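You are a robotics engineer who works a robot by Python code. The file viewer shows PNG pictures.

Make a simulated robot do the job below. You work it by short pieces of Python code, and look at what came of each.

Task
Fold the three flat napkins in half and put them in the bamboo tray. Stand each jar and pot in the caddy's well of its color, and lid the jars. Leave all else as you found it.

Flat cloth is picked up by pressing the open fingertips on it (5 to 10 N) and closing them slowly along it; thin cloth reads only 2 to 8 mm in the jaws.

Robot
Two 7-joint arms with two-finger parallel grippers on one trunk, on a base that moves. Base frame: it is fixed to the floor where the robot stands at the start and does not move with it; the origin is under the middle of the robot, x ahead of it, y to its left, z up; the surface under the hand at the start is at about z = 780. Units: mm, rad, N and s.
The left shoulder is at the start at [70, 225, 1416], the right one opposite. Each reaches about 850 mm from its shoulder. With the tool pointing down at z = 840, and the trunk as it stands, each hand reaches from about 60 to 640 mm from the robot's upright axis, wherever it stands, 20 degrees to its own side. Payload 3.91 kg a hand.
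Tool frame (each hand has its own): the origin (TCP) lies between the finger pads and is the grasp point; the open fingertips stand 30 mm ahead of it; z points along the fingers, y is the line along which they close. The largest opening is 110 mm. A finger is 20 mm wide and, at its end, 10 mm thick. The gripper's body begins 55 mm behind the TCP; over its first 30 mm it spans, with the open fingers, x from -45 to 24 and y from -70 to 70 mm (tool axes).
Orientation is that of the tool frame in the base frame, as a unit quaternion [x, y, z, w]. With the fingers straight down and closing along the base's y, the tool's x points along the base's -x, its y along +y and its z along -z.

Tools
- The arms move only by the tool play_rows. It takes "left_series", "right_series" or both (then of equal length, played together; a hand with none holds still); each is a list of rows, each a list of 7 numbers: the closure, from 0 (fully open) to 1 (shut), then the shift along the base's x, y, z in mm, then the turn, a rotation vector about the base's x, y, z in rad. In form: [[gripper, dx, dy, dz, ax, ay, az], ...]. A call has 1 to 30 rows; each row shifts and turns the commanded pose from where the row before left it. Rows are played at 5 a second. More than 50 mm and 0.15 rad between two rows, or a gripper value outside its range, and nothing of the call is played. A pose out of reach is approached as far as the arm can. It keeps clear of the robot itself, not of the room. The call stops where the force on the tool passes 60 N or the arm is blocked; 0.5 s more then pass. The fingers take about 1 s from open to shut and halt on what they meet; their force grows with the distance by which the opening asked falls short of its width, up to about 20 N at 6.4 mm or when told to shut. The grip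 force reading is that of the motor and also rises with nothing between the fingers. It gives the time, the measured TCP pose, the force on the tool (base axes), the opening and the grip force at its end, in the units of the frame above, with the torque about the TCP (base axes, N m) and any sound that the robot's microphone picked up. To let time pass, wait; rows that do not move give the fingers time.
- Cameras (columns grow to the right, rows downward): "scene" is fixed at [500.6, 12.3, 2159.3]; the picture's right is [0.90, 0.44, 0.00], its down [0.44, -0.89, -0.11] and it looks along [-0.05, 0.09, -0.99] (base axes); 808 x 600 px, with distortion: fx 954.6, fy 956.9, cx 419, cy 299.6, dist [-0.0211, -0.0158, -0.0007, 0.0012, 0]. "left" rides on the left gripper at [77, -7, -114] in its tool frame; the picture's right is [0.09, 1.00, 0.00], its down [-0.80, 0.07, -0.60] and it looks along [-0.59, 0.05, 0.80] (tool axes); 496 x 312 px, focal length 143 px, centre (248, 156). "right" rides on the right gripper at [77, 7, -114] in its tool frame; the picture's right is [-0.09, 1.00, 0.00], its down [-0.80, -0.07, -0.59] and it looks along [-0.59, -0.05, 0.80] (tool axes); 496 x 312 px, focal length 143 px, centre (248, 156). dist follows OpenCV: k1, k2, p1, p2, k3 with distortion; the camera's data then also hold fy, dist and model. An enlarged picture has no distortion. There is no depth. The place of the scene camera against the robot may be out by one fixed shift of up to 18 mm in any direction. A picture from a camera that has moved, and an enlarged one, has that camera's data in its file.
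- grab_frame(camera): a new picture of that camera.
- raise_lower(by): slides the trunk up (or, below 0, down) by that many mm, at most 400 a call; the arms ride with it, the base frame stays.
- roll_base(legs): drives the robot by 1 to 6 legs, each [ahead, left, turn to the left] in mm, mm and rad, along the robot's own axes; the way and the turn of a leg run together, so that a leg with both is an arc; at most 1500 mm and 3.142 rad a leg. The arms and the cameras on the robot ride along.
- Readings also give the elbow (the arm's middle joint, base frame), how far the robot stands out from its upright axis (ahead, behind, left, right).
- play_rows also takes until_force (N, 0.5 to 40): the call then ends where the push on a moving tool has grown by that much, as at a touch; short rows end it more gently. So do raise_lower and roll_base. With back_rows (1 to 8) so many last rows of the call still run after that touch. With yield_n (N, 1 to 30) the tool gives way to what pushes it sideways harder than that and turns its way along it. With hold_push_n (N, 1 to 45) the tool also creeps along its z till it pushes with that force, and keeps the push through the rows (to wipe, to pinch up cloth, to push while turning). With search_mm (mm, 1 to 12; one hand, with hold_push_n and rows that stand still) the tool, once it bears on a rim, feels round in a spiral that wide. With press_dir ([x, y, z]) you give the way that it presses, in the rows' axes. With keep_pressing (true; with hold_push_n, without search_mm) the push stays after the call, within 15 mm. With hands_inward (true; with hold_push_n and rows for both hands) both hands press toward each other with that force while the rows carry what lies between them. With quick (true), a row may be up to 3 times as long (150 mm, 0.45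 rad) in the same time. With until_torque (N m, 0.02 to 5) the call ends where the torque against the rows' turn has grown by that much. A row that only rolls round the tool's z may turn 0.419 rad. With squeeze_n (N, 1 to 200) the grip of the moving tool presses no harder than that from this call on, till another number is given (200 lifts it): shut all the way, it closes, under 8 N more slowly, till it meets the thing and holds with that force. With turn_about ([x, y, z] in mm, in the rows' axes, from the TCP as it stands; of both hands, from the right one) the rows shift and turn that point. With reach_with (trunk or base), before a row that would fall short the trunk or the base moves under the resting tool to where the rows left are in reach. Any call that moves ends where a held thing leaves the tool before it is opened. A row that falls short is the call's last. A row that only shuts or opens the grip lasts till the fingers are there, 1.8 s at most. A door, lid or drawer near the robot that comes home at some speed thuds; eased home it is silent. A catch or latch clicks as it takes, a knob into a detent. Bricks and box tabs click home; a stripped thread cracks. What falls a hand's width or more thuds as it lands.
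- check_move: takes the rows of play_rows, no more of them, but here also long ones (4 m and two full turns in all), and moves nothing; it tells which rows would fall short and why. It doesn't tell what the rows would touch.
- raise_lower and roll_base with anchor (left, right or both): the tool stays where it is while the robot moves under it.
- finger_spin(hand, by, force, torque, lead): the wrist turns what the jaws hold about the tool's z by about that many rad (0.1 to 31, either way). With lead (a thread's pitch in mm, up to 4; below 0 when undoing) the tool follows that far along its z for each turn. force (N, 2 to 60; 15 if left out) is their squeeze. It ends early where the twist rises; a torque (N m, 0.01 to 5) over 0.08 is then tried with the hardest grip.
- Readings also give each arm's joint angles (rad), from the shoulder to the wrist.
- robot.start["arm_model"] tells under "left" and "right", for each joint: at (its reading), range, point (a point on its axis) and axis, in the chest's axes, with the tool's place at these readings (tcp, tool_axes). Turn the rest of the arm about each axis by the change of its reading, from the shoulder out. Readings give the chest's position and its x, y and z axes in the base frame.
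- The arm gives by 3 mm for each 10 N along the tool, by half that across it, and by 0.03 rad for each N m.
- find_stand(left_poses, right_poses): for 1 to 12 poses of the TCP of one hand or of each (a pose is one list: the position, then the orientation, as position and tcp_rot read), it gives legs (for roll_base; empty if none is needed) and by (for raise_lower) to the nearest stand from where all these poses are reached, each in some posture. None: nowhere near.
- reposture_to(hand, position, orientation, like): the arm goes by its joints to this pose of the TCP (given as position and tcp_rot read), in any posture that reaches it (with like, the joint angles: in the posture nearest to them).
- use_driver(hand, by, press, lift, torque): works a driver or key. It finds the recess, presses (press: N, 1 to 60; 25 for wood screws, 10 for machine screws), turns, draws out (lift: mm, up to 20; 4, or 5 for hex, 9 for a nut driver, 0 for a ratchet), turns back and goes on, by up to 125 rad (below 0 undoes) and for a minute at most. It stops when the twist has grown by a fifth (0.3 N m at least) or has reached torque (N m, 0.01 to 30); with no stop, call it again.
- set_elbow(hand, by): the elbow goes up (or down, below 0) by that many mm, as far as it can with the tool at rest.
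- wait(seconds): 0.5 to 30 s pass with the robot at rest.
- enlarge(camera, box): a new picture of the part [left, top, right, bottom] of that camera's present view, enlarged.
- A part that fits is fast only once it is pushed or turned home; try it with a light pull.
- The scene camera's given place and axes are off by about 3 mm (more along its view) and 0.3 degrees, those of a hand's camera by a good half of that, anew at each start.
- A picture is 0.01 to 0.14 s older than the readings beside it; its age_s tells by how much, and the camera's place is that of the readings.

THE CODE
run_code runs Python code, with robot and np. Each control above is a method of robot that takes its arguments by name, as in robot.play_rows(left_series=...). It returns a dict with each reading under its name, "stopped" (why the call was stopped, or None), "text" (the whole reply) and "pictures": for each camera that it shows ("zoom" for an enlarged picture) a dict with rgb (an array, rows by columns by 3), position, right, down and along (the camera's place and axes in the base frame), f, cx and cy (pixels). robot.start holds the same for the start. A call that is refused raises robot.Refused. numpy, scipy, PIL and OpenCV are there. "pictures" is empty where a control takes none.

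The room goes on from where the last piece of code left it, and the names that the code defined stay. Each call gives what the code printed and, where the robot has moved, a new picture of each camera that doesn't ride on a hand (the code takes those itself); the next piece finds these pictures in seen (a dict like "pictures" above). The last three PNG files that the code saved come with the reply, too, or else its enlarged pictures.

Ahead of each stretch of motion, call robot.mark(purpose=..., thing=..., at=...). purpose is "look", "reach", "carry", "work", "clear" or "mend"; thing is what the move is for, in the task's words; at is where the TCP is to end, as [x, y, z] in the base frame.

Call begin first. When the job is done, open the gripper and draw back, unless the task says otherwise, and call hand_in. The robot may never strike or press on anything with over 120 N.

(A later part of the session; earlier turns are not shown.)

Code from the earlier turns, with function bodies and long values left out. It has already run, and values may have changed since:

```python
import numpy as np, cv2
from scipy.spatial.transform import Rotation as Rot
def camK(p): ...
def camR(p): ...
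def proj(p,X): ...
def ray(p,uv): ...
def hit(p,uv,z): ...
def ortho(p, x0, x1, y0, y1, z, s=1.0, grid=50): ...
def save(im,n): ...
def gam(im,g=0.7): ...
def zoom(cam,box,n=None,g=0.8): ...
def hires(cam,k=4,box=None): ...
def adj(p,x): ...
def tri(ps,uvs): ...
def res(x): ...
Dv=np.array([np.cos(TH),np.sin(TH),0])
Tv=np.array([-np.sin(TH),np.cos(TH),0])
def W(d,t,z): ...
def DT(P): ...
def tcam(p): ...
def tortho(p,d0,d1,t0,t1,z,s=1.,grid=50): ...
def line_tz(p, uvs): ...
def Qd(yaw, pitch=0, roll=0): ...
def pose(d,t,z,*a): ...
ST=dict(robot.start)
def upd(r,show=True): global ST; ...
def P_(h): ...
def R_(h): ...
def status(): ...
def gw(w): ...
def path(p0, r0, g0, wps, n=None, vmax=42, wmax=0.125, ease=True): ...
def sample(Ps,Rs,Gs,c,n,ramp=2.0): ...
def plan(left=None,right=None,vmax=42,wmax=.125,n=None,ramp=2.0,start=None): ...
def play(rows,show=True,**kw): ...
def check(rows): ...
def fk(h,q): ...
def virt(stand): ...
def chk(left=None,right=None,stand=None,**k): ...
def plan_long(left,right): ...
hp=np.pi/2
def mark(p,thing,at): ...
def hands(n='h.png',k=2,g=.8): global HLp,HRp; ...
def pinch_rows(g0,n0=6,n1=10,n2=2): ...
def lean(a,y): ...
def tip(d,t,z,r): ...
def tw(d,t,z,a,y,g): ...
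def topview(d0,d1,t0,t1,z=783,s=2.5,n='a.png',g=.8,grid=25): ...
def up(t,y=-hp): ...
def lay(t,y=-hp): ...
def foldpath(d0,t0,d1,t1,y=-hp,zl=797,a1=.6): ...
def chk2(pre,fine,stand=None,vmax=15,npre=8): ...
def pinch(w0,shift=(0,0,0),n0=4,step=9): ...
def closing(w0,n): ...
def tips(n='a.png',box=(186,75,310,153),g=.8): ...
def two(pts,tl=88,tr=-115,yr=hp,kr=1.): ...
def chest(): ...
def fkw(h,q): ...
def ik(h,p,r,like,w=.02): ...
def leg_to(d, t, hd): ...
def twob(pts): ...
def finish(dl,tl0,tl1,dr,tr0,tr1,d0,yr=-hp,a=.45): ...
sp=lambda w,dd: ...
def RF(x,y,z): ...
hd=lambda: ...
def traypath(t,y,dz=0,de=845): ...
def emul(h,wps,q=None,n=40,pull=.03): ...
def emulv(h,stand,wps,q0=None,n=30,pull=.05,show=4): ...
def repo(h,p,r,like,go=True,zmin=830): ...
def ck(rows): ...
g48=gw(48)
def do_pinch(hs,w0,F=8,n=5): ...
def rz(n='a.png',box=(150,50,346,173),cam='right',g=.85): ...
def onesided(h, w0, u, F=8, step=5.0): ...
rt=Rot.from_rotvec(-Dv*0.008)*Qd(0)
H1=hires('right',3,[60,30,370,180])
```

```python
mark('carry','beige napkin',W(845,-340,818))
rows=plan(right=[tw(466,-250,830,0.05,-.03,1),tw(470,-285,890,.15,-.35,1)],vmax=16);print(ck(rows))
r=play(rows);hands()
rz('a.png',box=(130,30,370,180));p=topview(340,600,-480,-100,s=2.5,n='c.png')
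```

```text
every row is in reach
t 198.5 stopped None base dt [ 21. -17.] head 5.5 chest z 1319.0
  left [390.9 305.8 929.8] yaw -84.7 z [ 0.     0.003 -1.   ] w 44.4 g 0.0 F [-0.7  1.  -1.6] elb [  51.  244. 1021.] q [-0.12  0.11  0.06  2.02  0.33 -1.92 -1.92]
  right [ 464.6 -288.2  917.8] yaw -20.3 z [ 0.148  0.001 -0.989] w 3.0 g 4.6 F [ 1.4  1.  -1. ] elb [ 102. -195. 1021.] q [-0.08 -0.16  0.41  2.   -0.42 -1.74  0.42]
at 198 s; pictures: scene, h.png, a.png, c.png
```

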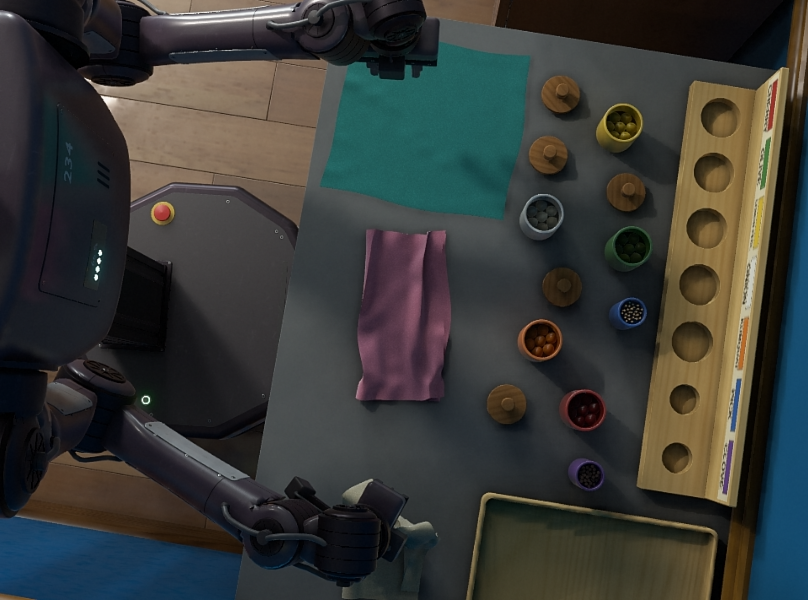

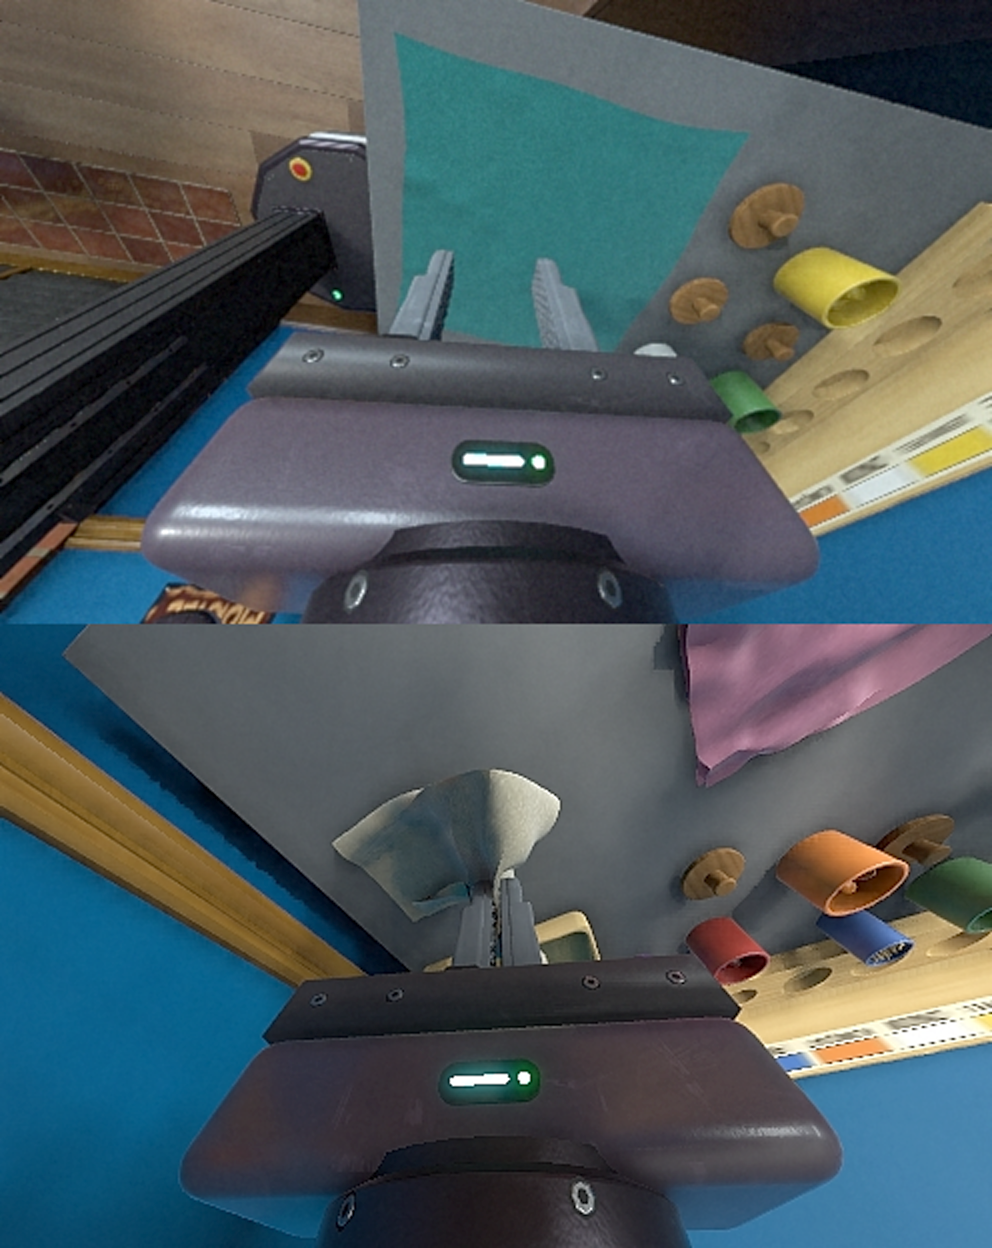

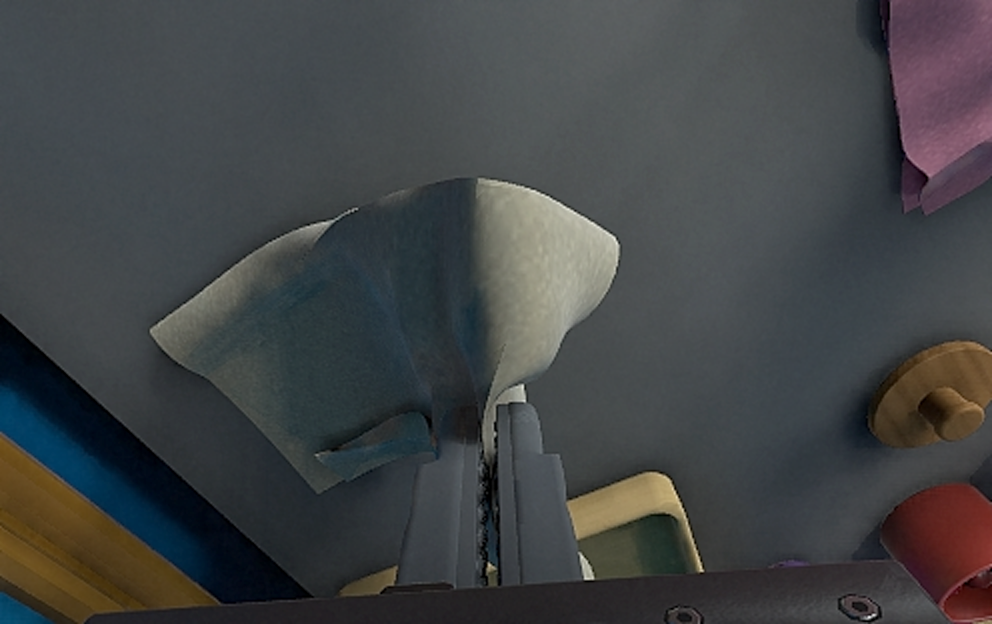

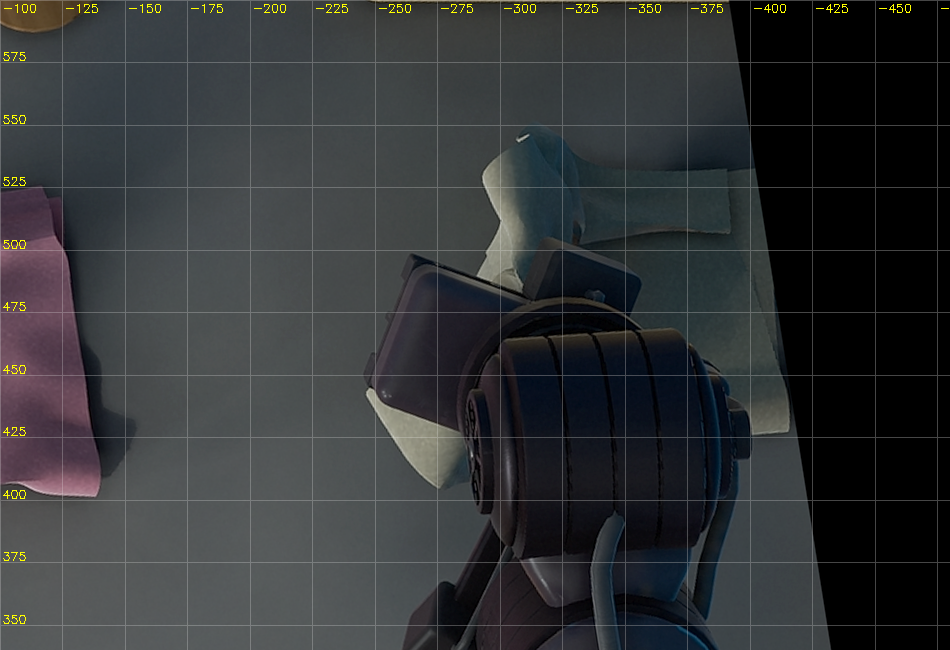

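```python
rows=plan(right=[tw(462,-325,955,.2,-.75,1),tw(460,-338,975,.25,-1.3,1),tw(470,-338,962,.3,-hp,1),tw(500,-338,942,.35,-hp,1)],vmax=16,wmax=.1);t=ck(rows);print(len(rows['right_series']),t)
STR=(208,-17,np.radians(5.5),1319)
if 'every row' in t:
    r=play(rows);hands()
    rz('a.png',box=(130,30,370,180))
    def traypath2(t,y,de,dz=0): return [tw(de-85,t,893+dz,.45,y,1),tw(de-40,t,848+dz,.5,y,1),tw(de+6,t,815+dz,.45,y,1),tw(de,t,800+dz,.45,y,1),tw(de+3,t,789+dz,0,y,1)]
    chk2(dict(right=[tw(687,-338,942,.35,-hp,1)]),dict(right=traypath2(-338,-hp,815)),STR,vmax=15,npre=1)
```

```text
17 right hand would fall short: row 1, 2, 3, 4 (row 1: the arm would meet the robot's body; short by 6.0 mm and 0.017 rad; another posture of the arm reaches the last pose)
at 198 s; pictures: scene
```

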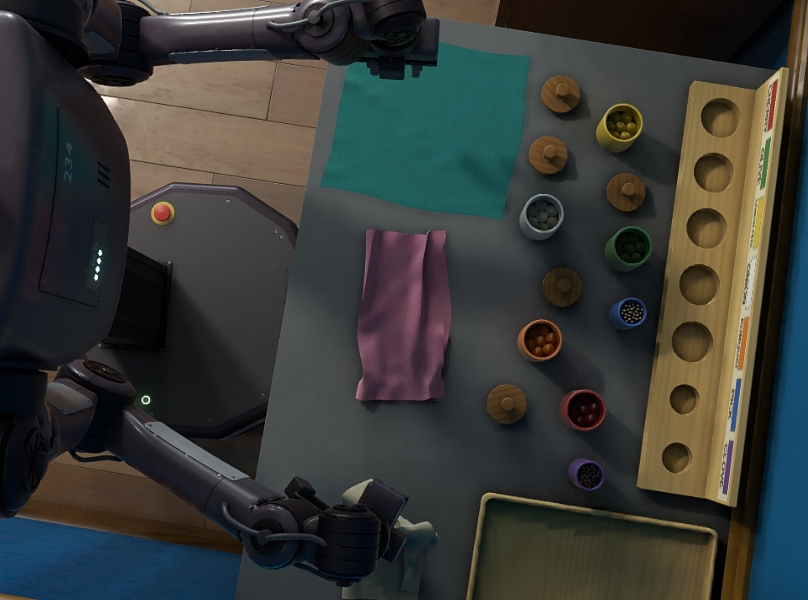

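```python
def first_ok(cands,**k):
    for c in cands:
        rows=plan(**c,**k);t=ck(rows);print(len(next(iter(rows.values()))),t)
        if 'every row' in t: return rows
rows=first_ok([dict(right=[tw(478,-310,925,.3,-.7,1),tw(480,-335,972,.4,-1.2,1),tw(485,-338,962,.4,-hp,1),tw(505,-338,942,.38,-hp,1)]),
               dict(right=[tw(485,-305,915,.35,-.75,1),tw(490,-335,972,.5,-1.2,1),tw(495,-338,962,.45,-hp,1),tw(510,-338,942,.4,-hp,1)])],vmax=16,wmax=.1)
if rows:
    r=play(rows);hands()
    rz('a.png',box=(130,30,370,180))
    def traypath2(t,y,de,dz=0): return [tw(de-85,t,893+dz,.45,y,1),tw(de-40,t,848+dz,.5,y,1),tw(de+6,t,815+dz,.45,y,1),tw(de,t,800+dz,.45,y,1),tw(de+3,t,789+dz,0,y,1)]
    chk2(dict(right=[tw(692,-338,942,.38,-hp,1)]),dict(right=traypath2(-338,-hp,815)),STR,vmax=15,npre=1)
```

```text
16 every row is in reach
t 202.0 stopped None base dt [ 21. -17.] head 5.5 chest z 1318.6
  left [390.9 305.7 929.8] yaw -84.7 z [ 0.     0.003 -1.   ] w 44.4 g 0.0 F [-0.7  1.  -1.6] elb [  50.  244. 1020.] q [-0.12  0.11  0.06  2.02  0.33 -1.92 -1.92]
  right [ 494.4 -337.7  969.1] yaw -90.0 z [ 0.372 -0.004 -0.928] w 3.0 g 4.4 F [ 2.7  1.8 -0.2] elb [ 112. -206. 1020.] q [-0.05 -0.12  0.39  2.09  0.29 -1.64  0.96]
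20 right hand would fall short: row 5, 6, 7, 8, 9, 10 (row 5: the arm would meet the robot's body; short by 14.0 mm and 0.017 rad; another posture of the arm reaches the last pose)
at 204 s; pictures: scene, h.png, a.png
```

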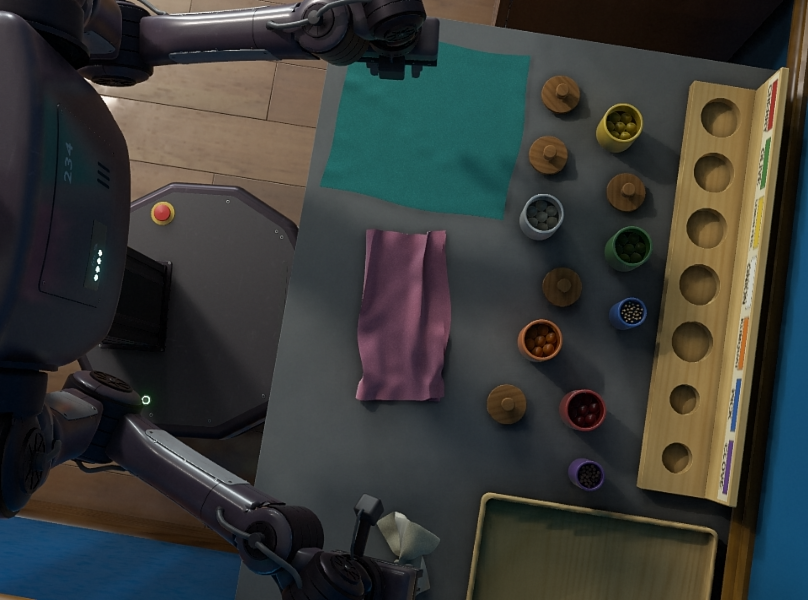

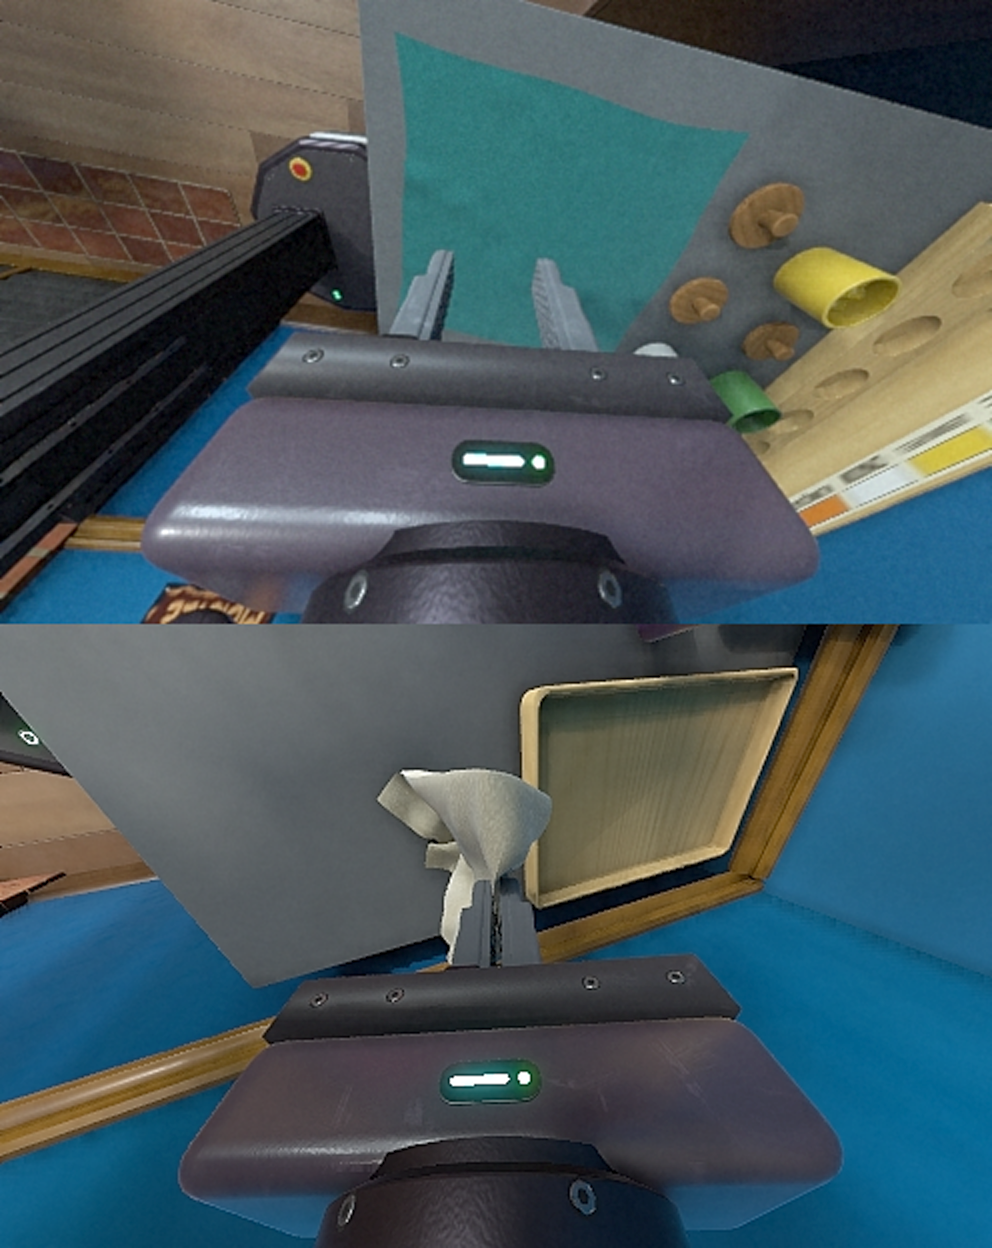

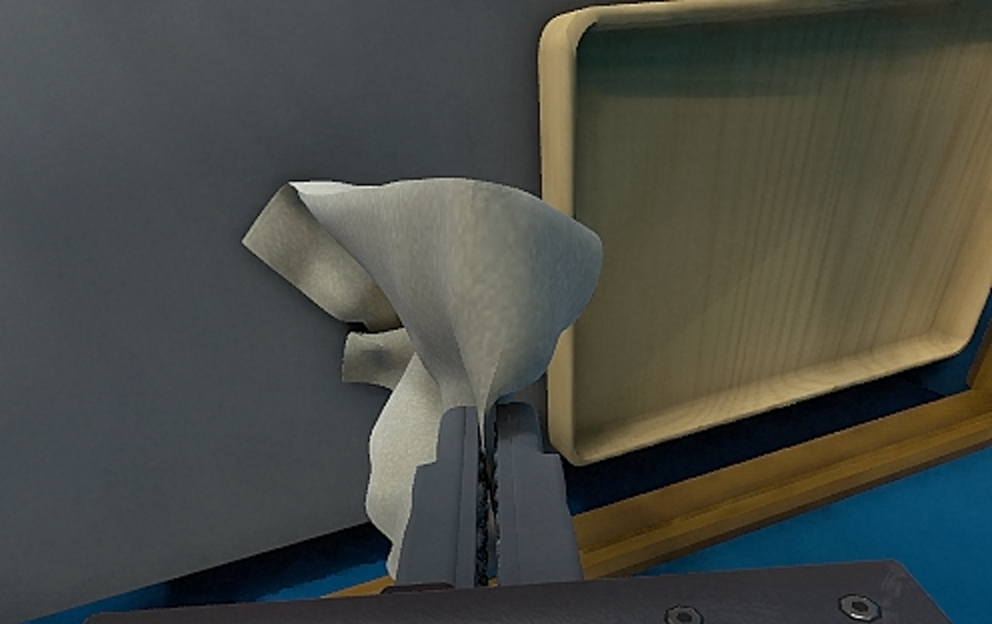

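```python
H1=hires('right',4,[170,60,300,175]);save(gam(cv2.resize(H1['rgb'],None,fx=1.8,fy=1.8,interpolation=cv2.INTER_CUBIC),.85),'a.png')
save(gam(tortho(H1,380,620,-470,-220,783,3,25),.8),'b.png')
z=zoom('scene',[340,490,480,600],'c.png',.7)
```

```text
at 204 s; pictures: a.png, b.png, c.png
```

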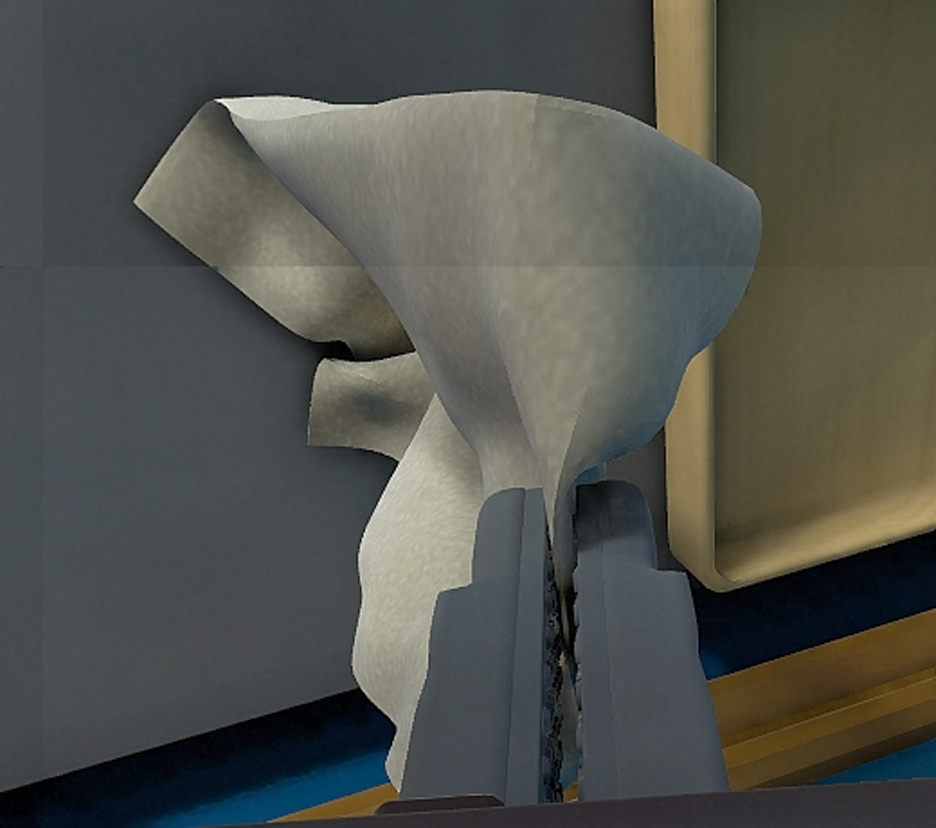

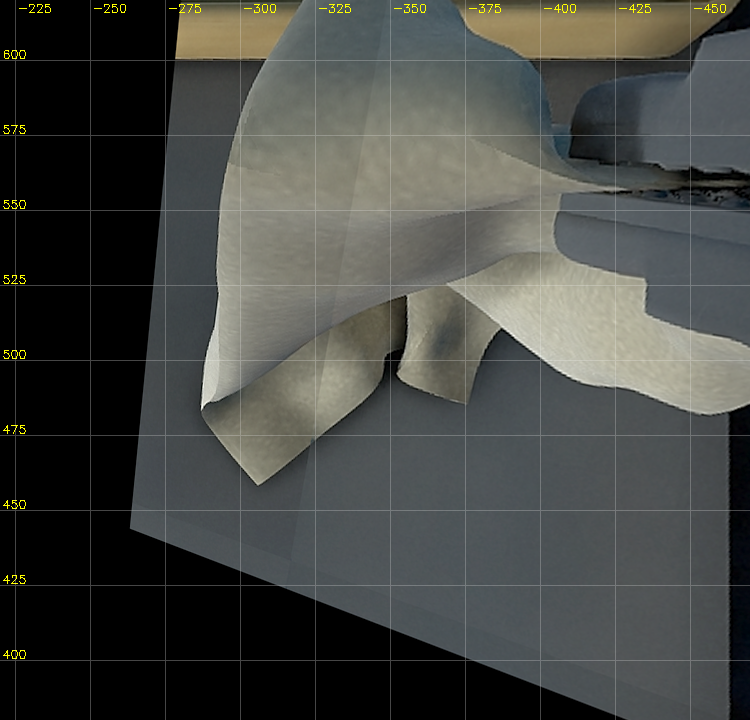

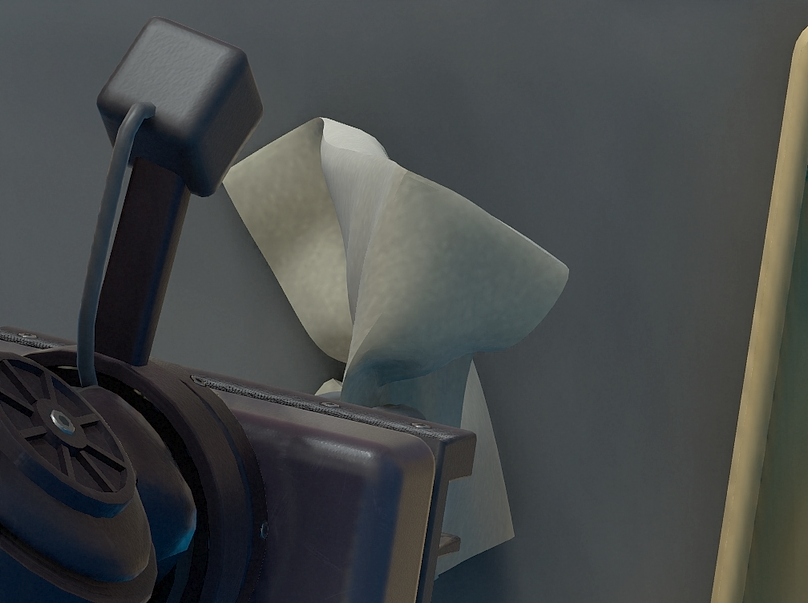

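```python
rows=first_ok([dict(right=[tw(555,-338,912,.35,-hp,1),tw(612,-338,862,.3,-hp,1)])],vmax=16,wmax=.1)
if rows:
    r=play(rows)
    H1=hires('right',3,[60,30,330,175]);save(gam(cv2.resize(H1['rgb'],None,fx=1.5,fy=1.5,interpolation=cv2.INTER_CUBIC),.85),'a.png')
    save(gam(tortho(H1,400,680,-470,-220,783,3,25),.8),'b.png')
```

```text
10 every row is in reach
t 206.2 stopped None base dt [ 21. -17.] head 5.5 chest z 1318.6
  left [390.6 305.6 929.9] yaw -84.7 z [ 0.     0.003 -1.   ] w 44.4 g 0.0 F [-0.8  1.2 -1.4] elb [  50.  244. 1020.] q [-0.12  0.11  0.06  2.02  0.33 -1.92 -1.92]
  right [ 602.7 -338.9  890.5] yaw -89.9 z [ 0.295  0.004 -0.956] w 3.0 g 4.5 F [1.4 0.2 0. ] elb [ 206. -225. 1034.] q [ 0.26 -0.03  0.37  1.51  0.29 -1.45  1.  ]
at 206 s; pictures: scene, a.png, b.png
```

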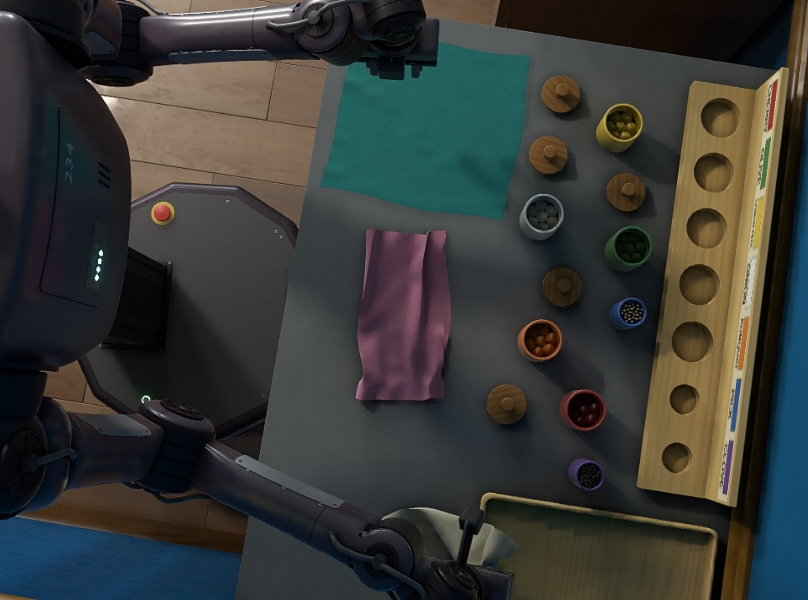

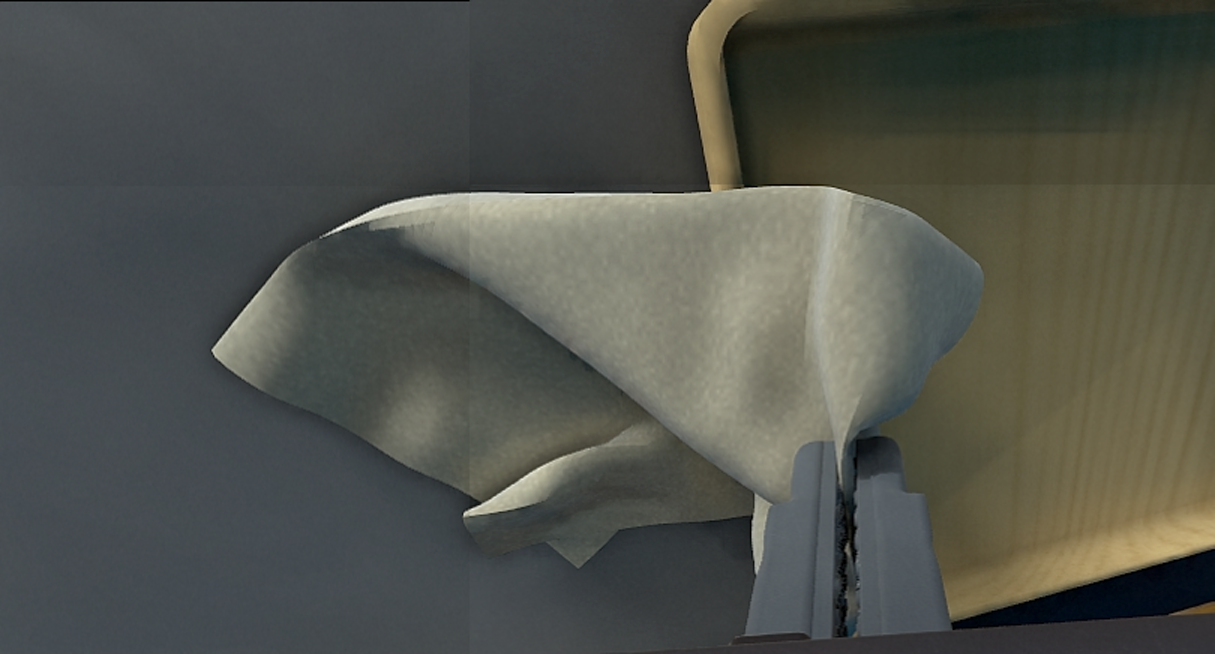

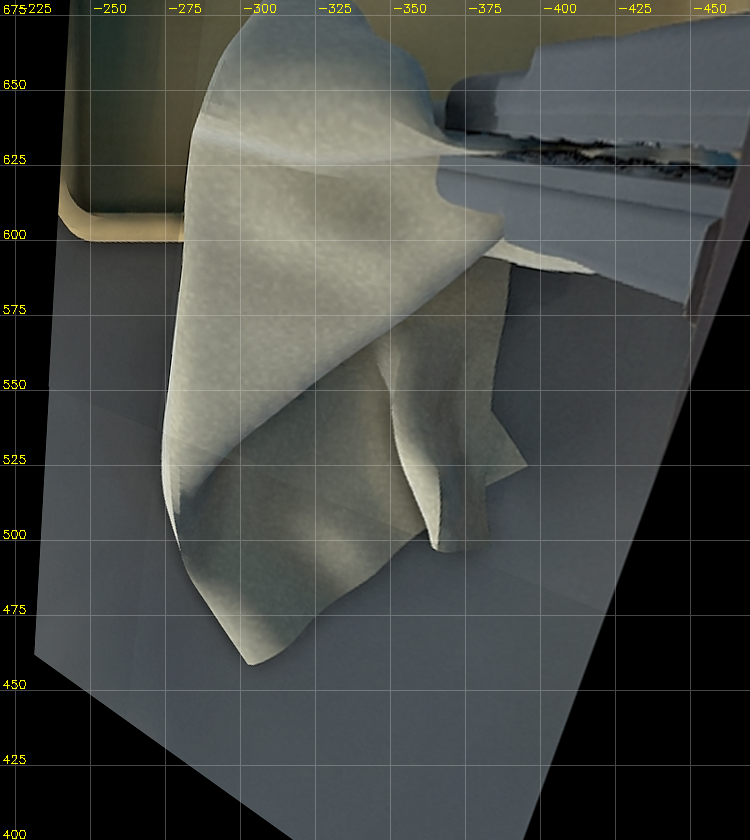

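```python
lg=leg_to(198,-17,np.radians(5.5));print(lg)
r=upd(robot.roll_base(legs=[lg]))
H1=hires('right',3,[60,30,330,175]);save(gam(cv2.resize(H1['rgb'],None,fx=1.5,fy=1.5,interpolation=cv2.INTER_CUBIC),.85),'a.png')
p=topview(560,950,-480,-200,z=788,s=2.5,n='b.png')
```

```text
[175.77852712556108, -16.601000040079967, -0.0005555890492815463]
t 208.5 stopped None base dt [193. -21.] head 5.5 chest z 1318.6
  left [564.4 305.8 930. ] yaw -84.4 z [ 0.     0.003 -1.   ] w 44.4 g 0.0 F [-0.9  0.6  0. ] elb [ 223.  243. 1020.] q [-0.12  0.11  0.06  2.02  0.33 -1.92 -1.92]
  right [ 778.4 -337.9  890.6] yaw -89.6 z [ 0.297  0.004 -0.955] w 3.0 g 5.4 F [ 2.1 -1.2 -0.5] elb [ 382. -225. 1034.] q [ 0.26 -0.03  0.36  1.51  0.29 -1.45  1.  ]
at 209 s; pictures: scene, a.png, b.png
```

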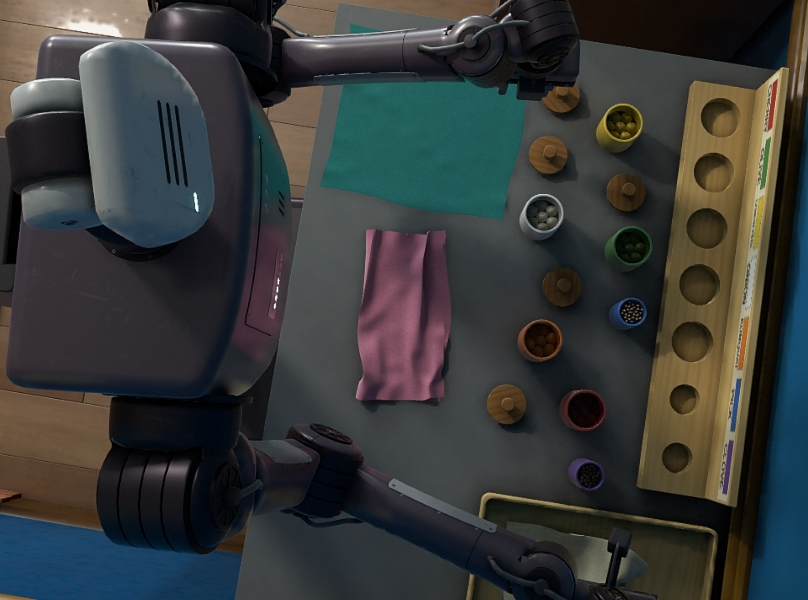

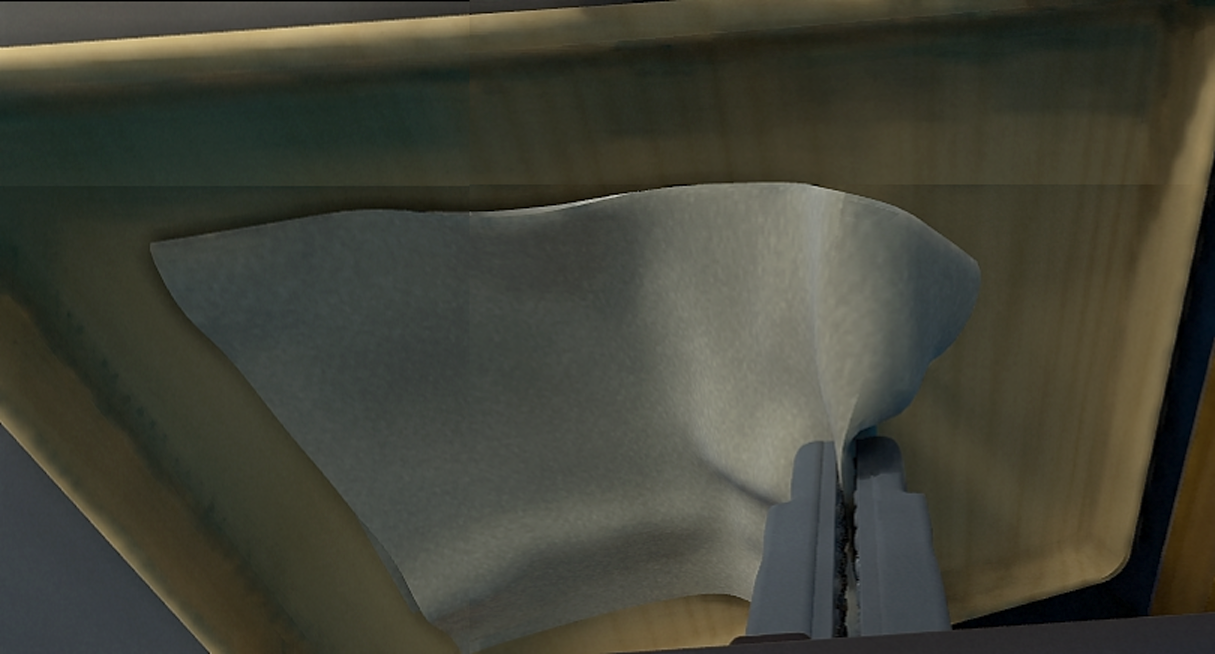

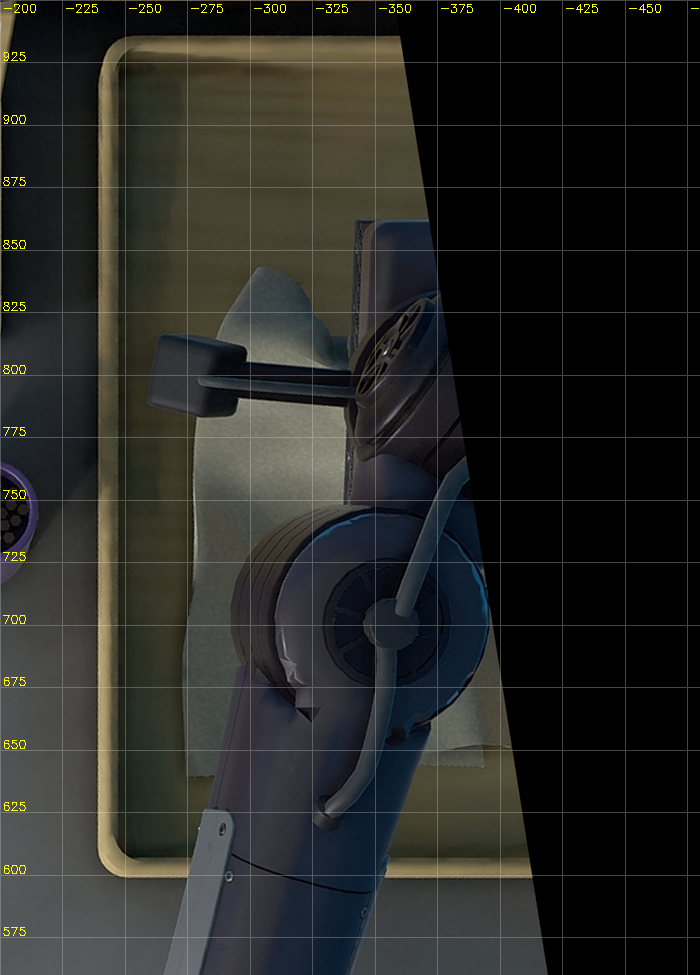

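```python
rows=first_ok([dict(right=[tw(815,-338,838,.4,-hp,1),tw(829,-338,815,.42,-hp,1),tw(821,-338,801,.35,-hp,1),tw(821,-338,793,0,-hp,1)])],vmax=12,wmax=.1)
if rows:
    r=play(rows)
    H1=hires('right',3,[60,30,360,175]);save(gam(cv2.resize(H1['rgb'],None,fx=1.3,fy=1.3,interpolation=cv2.INTER_CUBIC),.85),'a.png')
    p=topview(560,950,-480,-200,z=788,s=2.5,n='b.png')
```

```text
12 every row is in reach
t 211.5 stopped None base dt [193. -21.] head 5.5 chest z 1318.6
  left [564.1 305.7 930. ] yaw -84.4 z [ 0.     0.003 -1.   ] w 44.4 g 0.1 F [-0.5  0.7  0.5] elb [ 223.  243. 1020.] q [-0.12  0.11  0.06  2.03  0.33 -1.92 -1.92]
  right [ 821.  -338.4  822.8] yaw -90.1 z [-0.    -0.003 -1.   ] w 3.0 g 4.8 F [ 2.4 -0.7 -0.9] elb [ 477. -258. 1088.] q [ 0.62  0.12  0.25  0.8   0.34 -1.41  1.07]
at 212 s; pictures: scene, a.png, b.png
```

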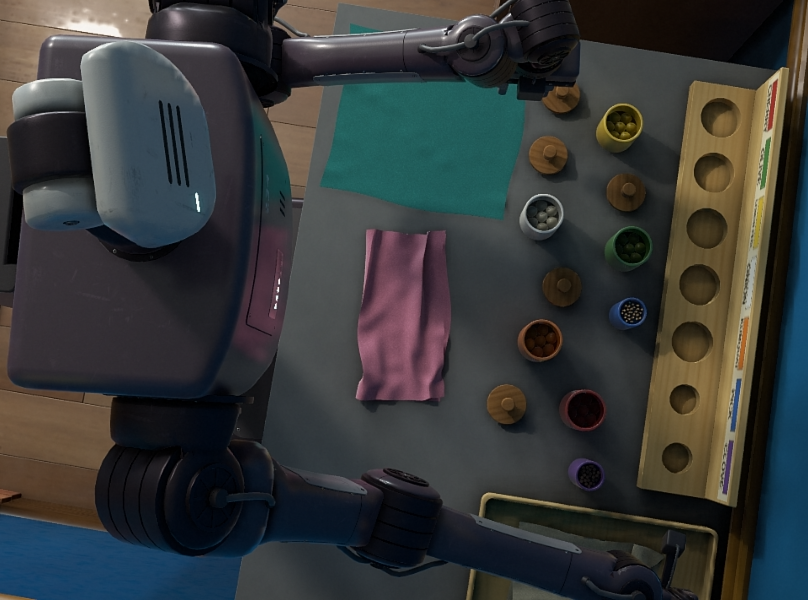

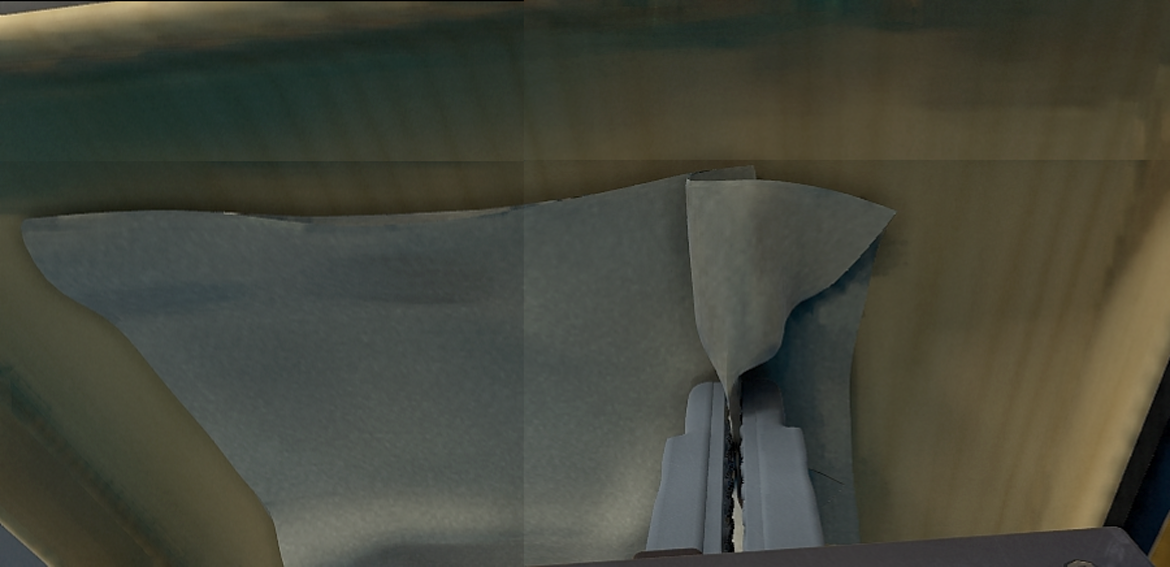

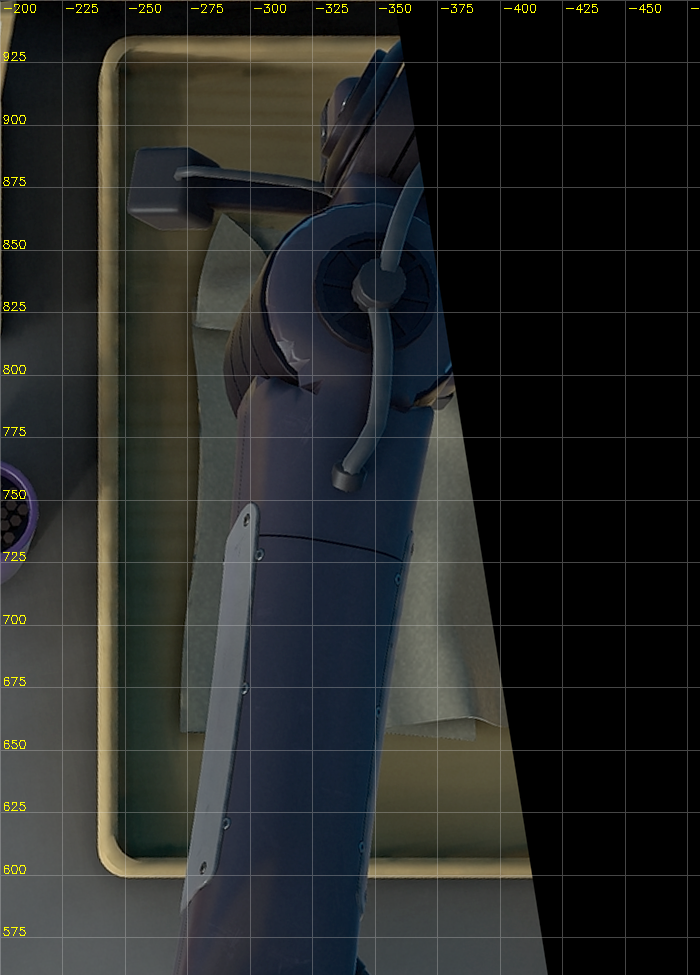

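```python
def spread(h,w1,u,F=5,step=6.):
    r=play({h+'_series':[[1,0,0,-2,0,0,0]]+[[1,0,0,0,0,0,0]]*5},False,hold_push_n=F)
    print('press',round(ST[h+'_force'][2],1),DT(P_(h)).round(1))
    w=ST[h+'_gripper_width'];out=[]
    for x in np.linspace(13,w1,int(round((w1-13)/step))+1):
        out.append([gw(x)]+list(map(float,u*(x-w)/2))+[0,0,0]);w=x
    return play({h+'_series':out+[[gw(w1),0,0,0,0,0,0]]*2},hold_push_n=F)
mark('work','beige napkin',W(840,-338,818))
r=spread('right',43,Dv)
H1=hires('right',3,[60,30,360,175]);save(gam(cv2.resize(H1['rgb'],None,fx=1.3,fy=1.3,interpolation=cv2.INTER_CUBIC),.75),'a.png')
```

```text
press 6.3 [ 822.4 -337.8  819.8]
t 214.7 stopped None base dt [193. -21.] head 5.5 chest z 1318.7
  left [564.  306.  929.9] yaw -84.4 z [ 0.     0.003 -1.   ] w 44.4 g 0.0 F [-0.5  1.1  0.5] elb [ 223.  243. 1020.] q [-0.12  0.11  0.06  2.02  0.33 -1.92 -1.92]
  right [ 842.  -337.5  817.5] yaw -90.3 z [-0.003 -0.002 -1.   ] w 43.0 g 0.5 F [ 0.6 -0.2  5.1] elb [ 506. -261. 1115.] q [ 0.75  0.14  0.25  0.57  0.3  -1.32  1.1 ]
at 215 s; pictures: scene, a.png
```

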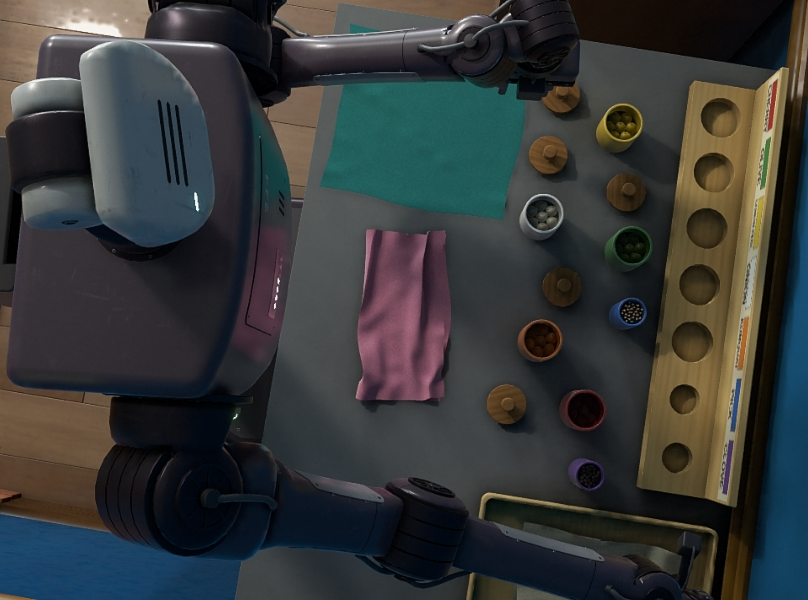

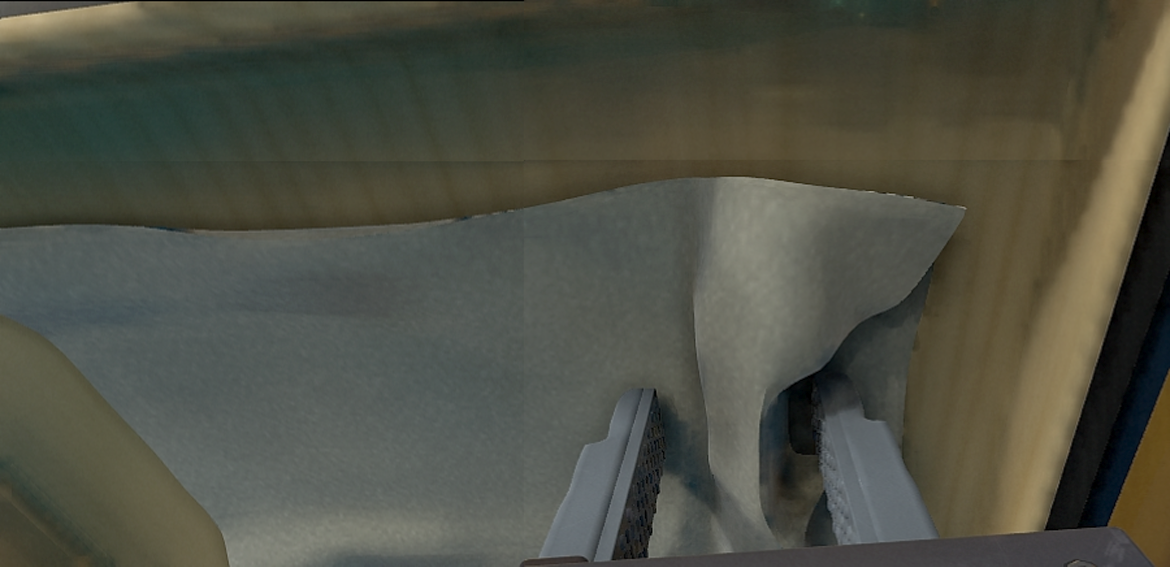

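```python
mark('clear','beige napkin',W(835,-365,900))
rows=first_ok([dict(right=[(W(842,-338,850),Qd(-hp),g48),(W(835,-372,900),Qd(-hp),g48)])],vmax=20)
r=play(rows)
H1=hires('right',3,[60,10,360,175]);save(gam(cv2.resize(H1['rgb'],None,fx=1.3,fy=1.3,interpolation=cv2.INTER_CUBIC),.75),'a.png')
save(gam(tortho(H1,620,950,-480,-220,790,3,25),.7),'b.png')
```

```text
6 every row is in reach
t 216.4 stopped None base dt [193. -21.] head 5.5 chest z 1318.6
  left [564.5 305.6 929.9] yaw -84.4 z [ 0.     0.003 -1.   ] w 44.4 g 0.0 F [-0.3  0.7  0.4] elb [ 223.  243. 1020.] q [-0.12  0.11  0.06  2.02  0.33 -1.92 -1.92]
  right [ 835.1 -372.3  898.7] yaw -90.0 z [ 0.003  0.002 -1.   ] w 47.8 g 0.1 F [ 0.8 -0.6 -0.4] elb [ 487. -277. 1099.] q [ 0.66  0.19  0.22  0.92  0.36 -1.6   1.01]
at 216 s; pictures: scene, a.png, b.png
```

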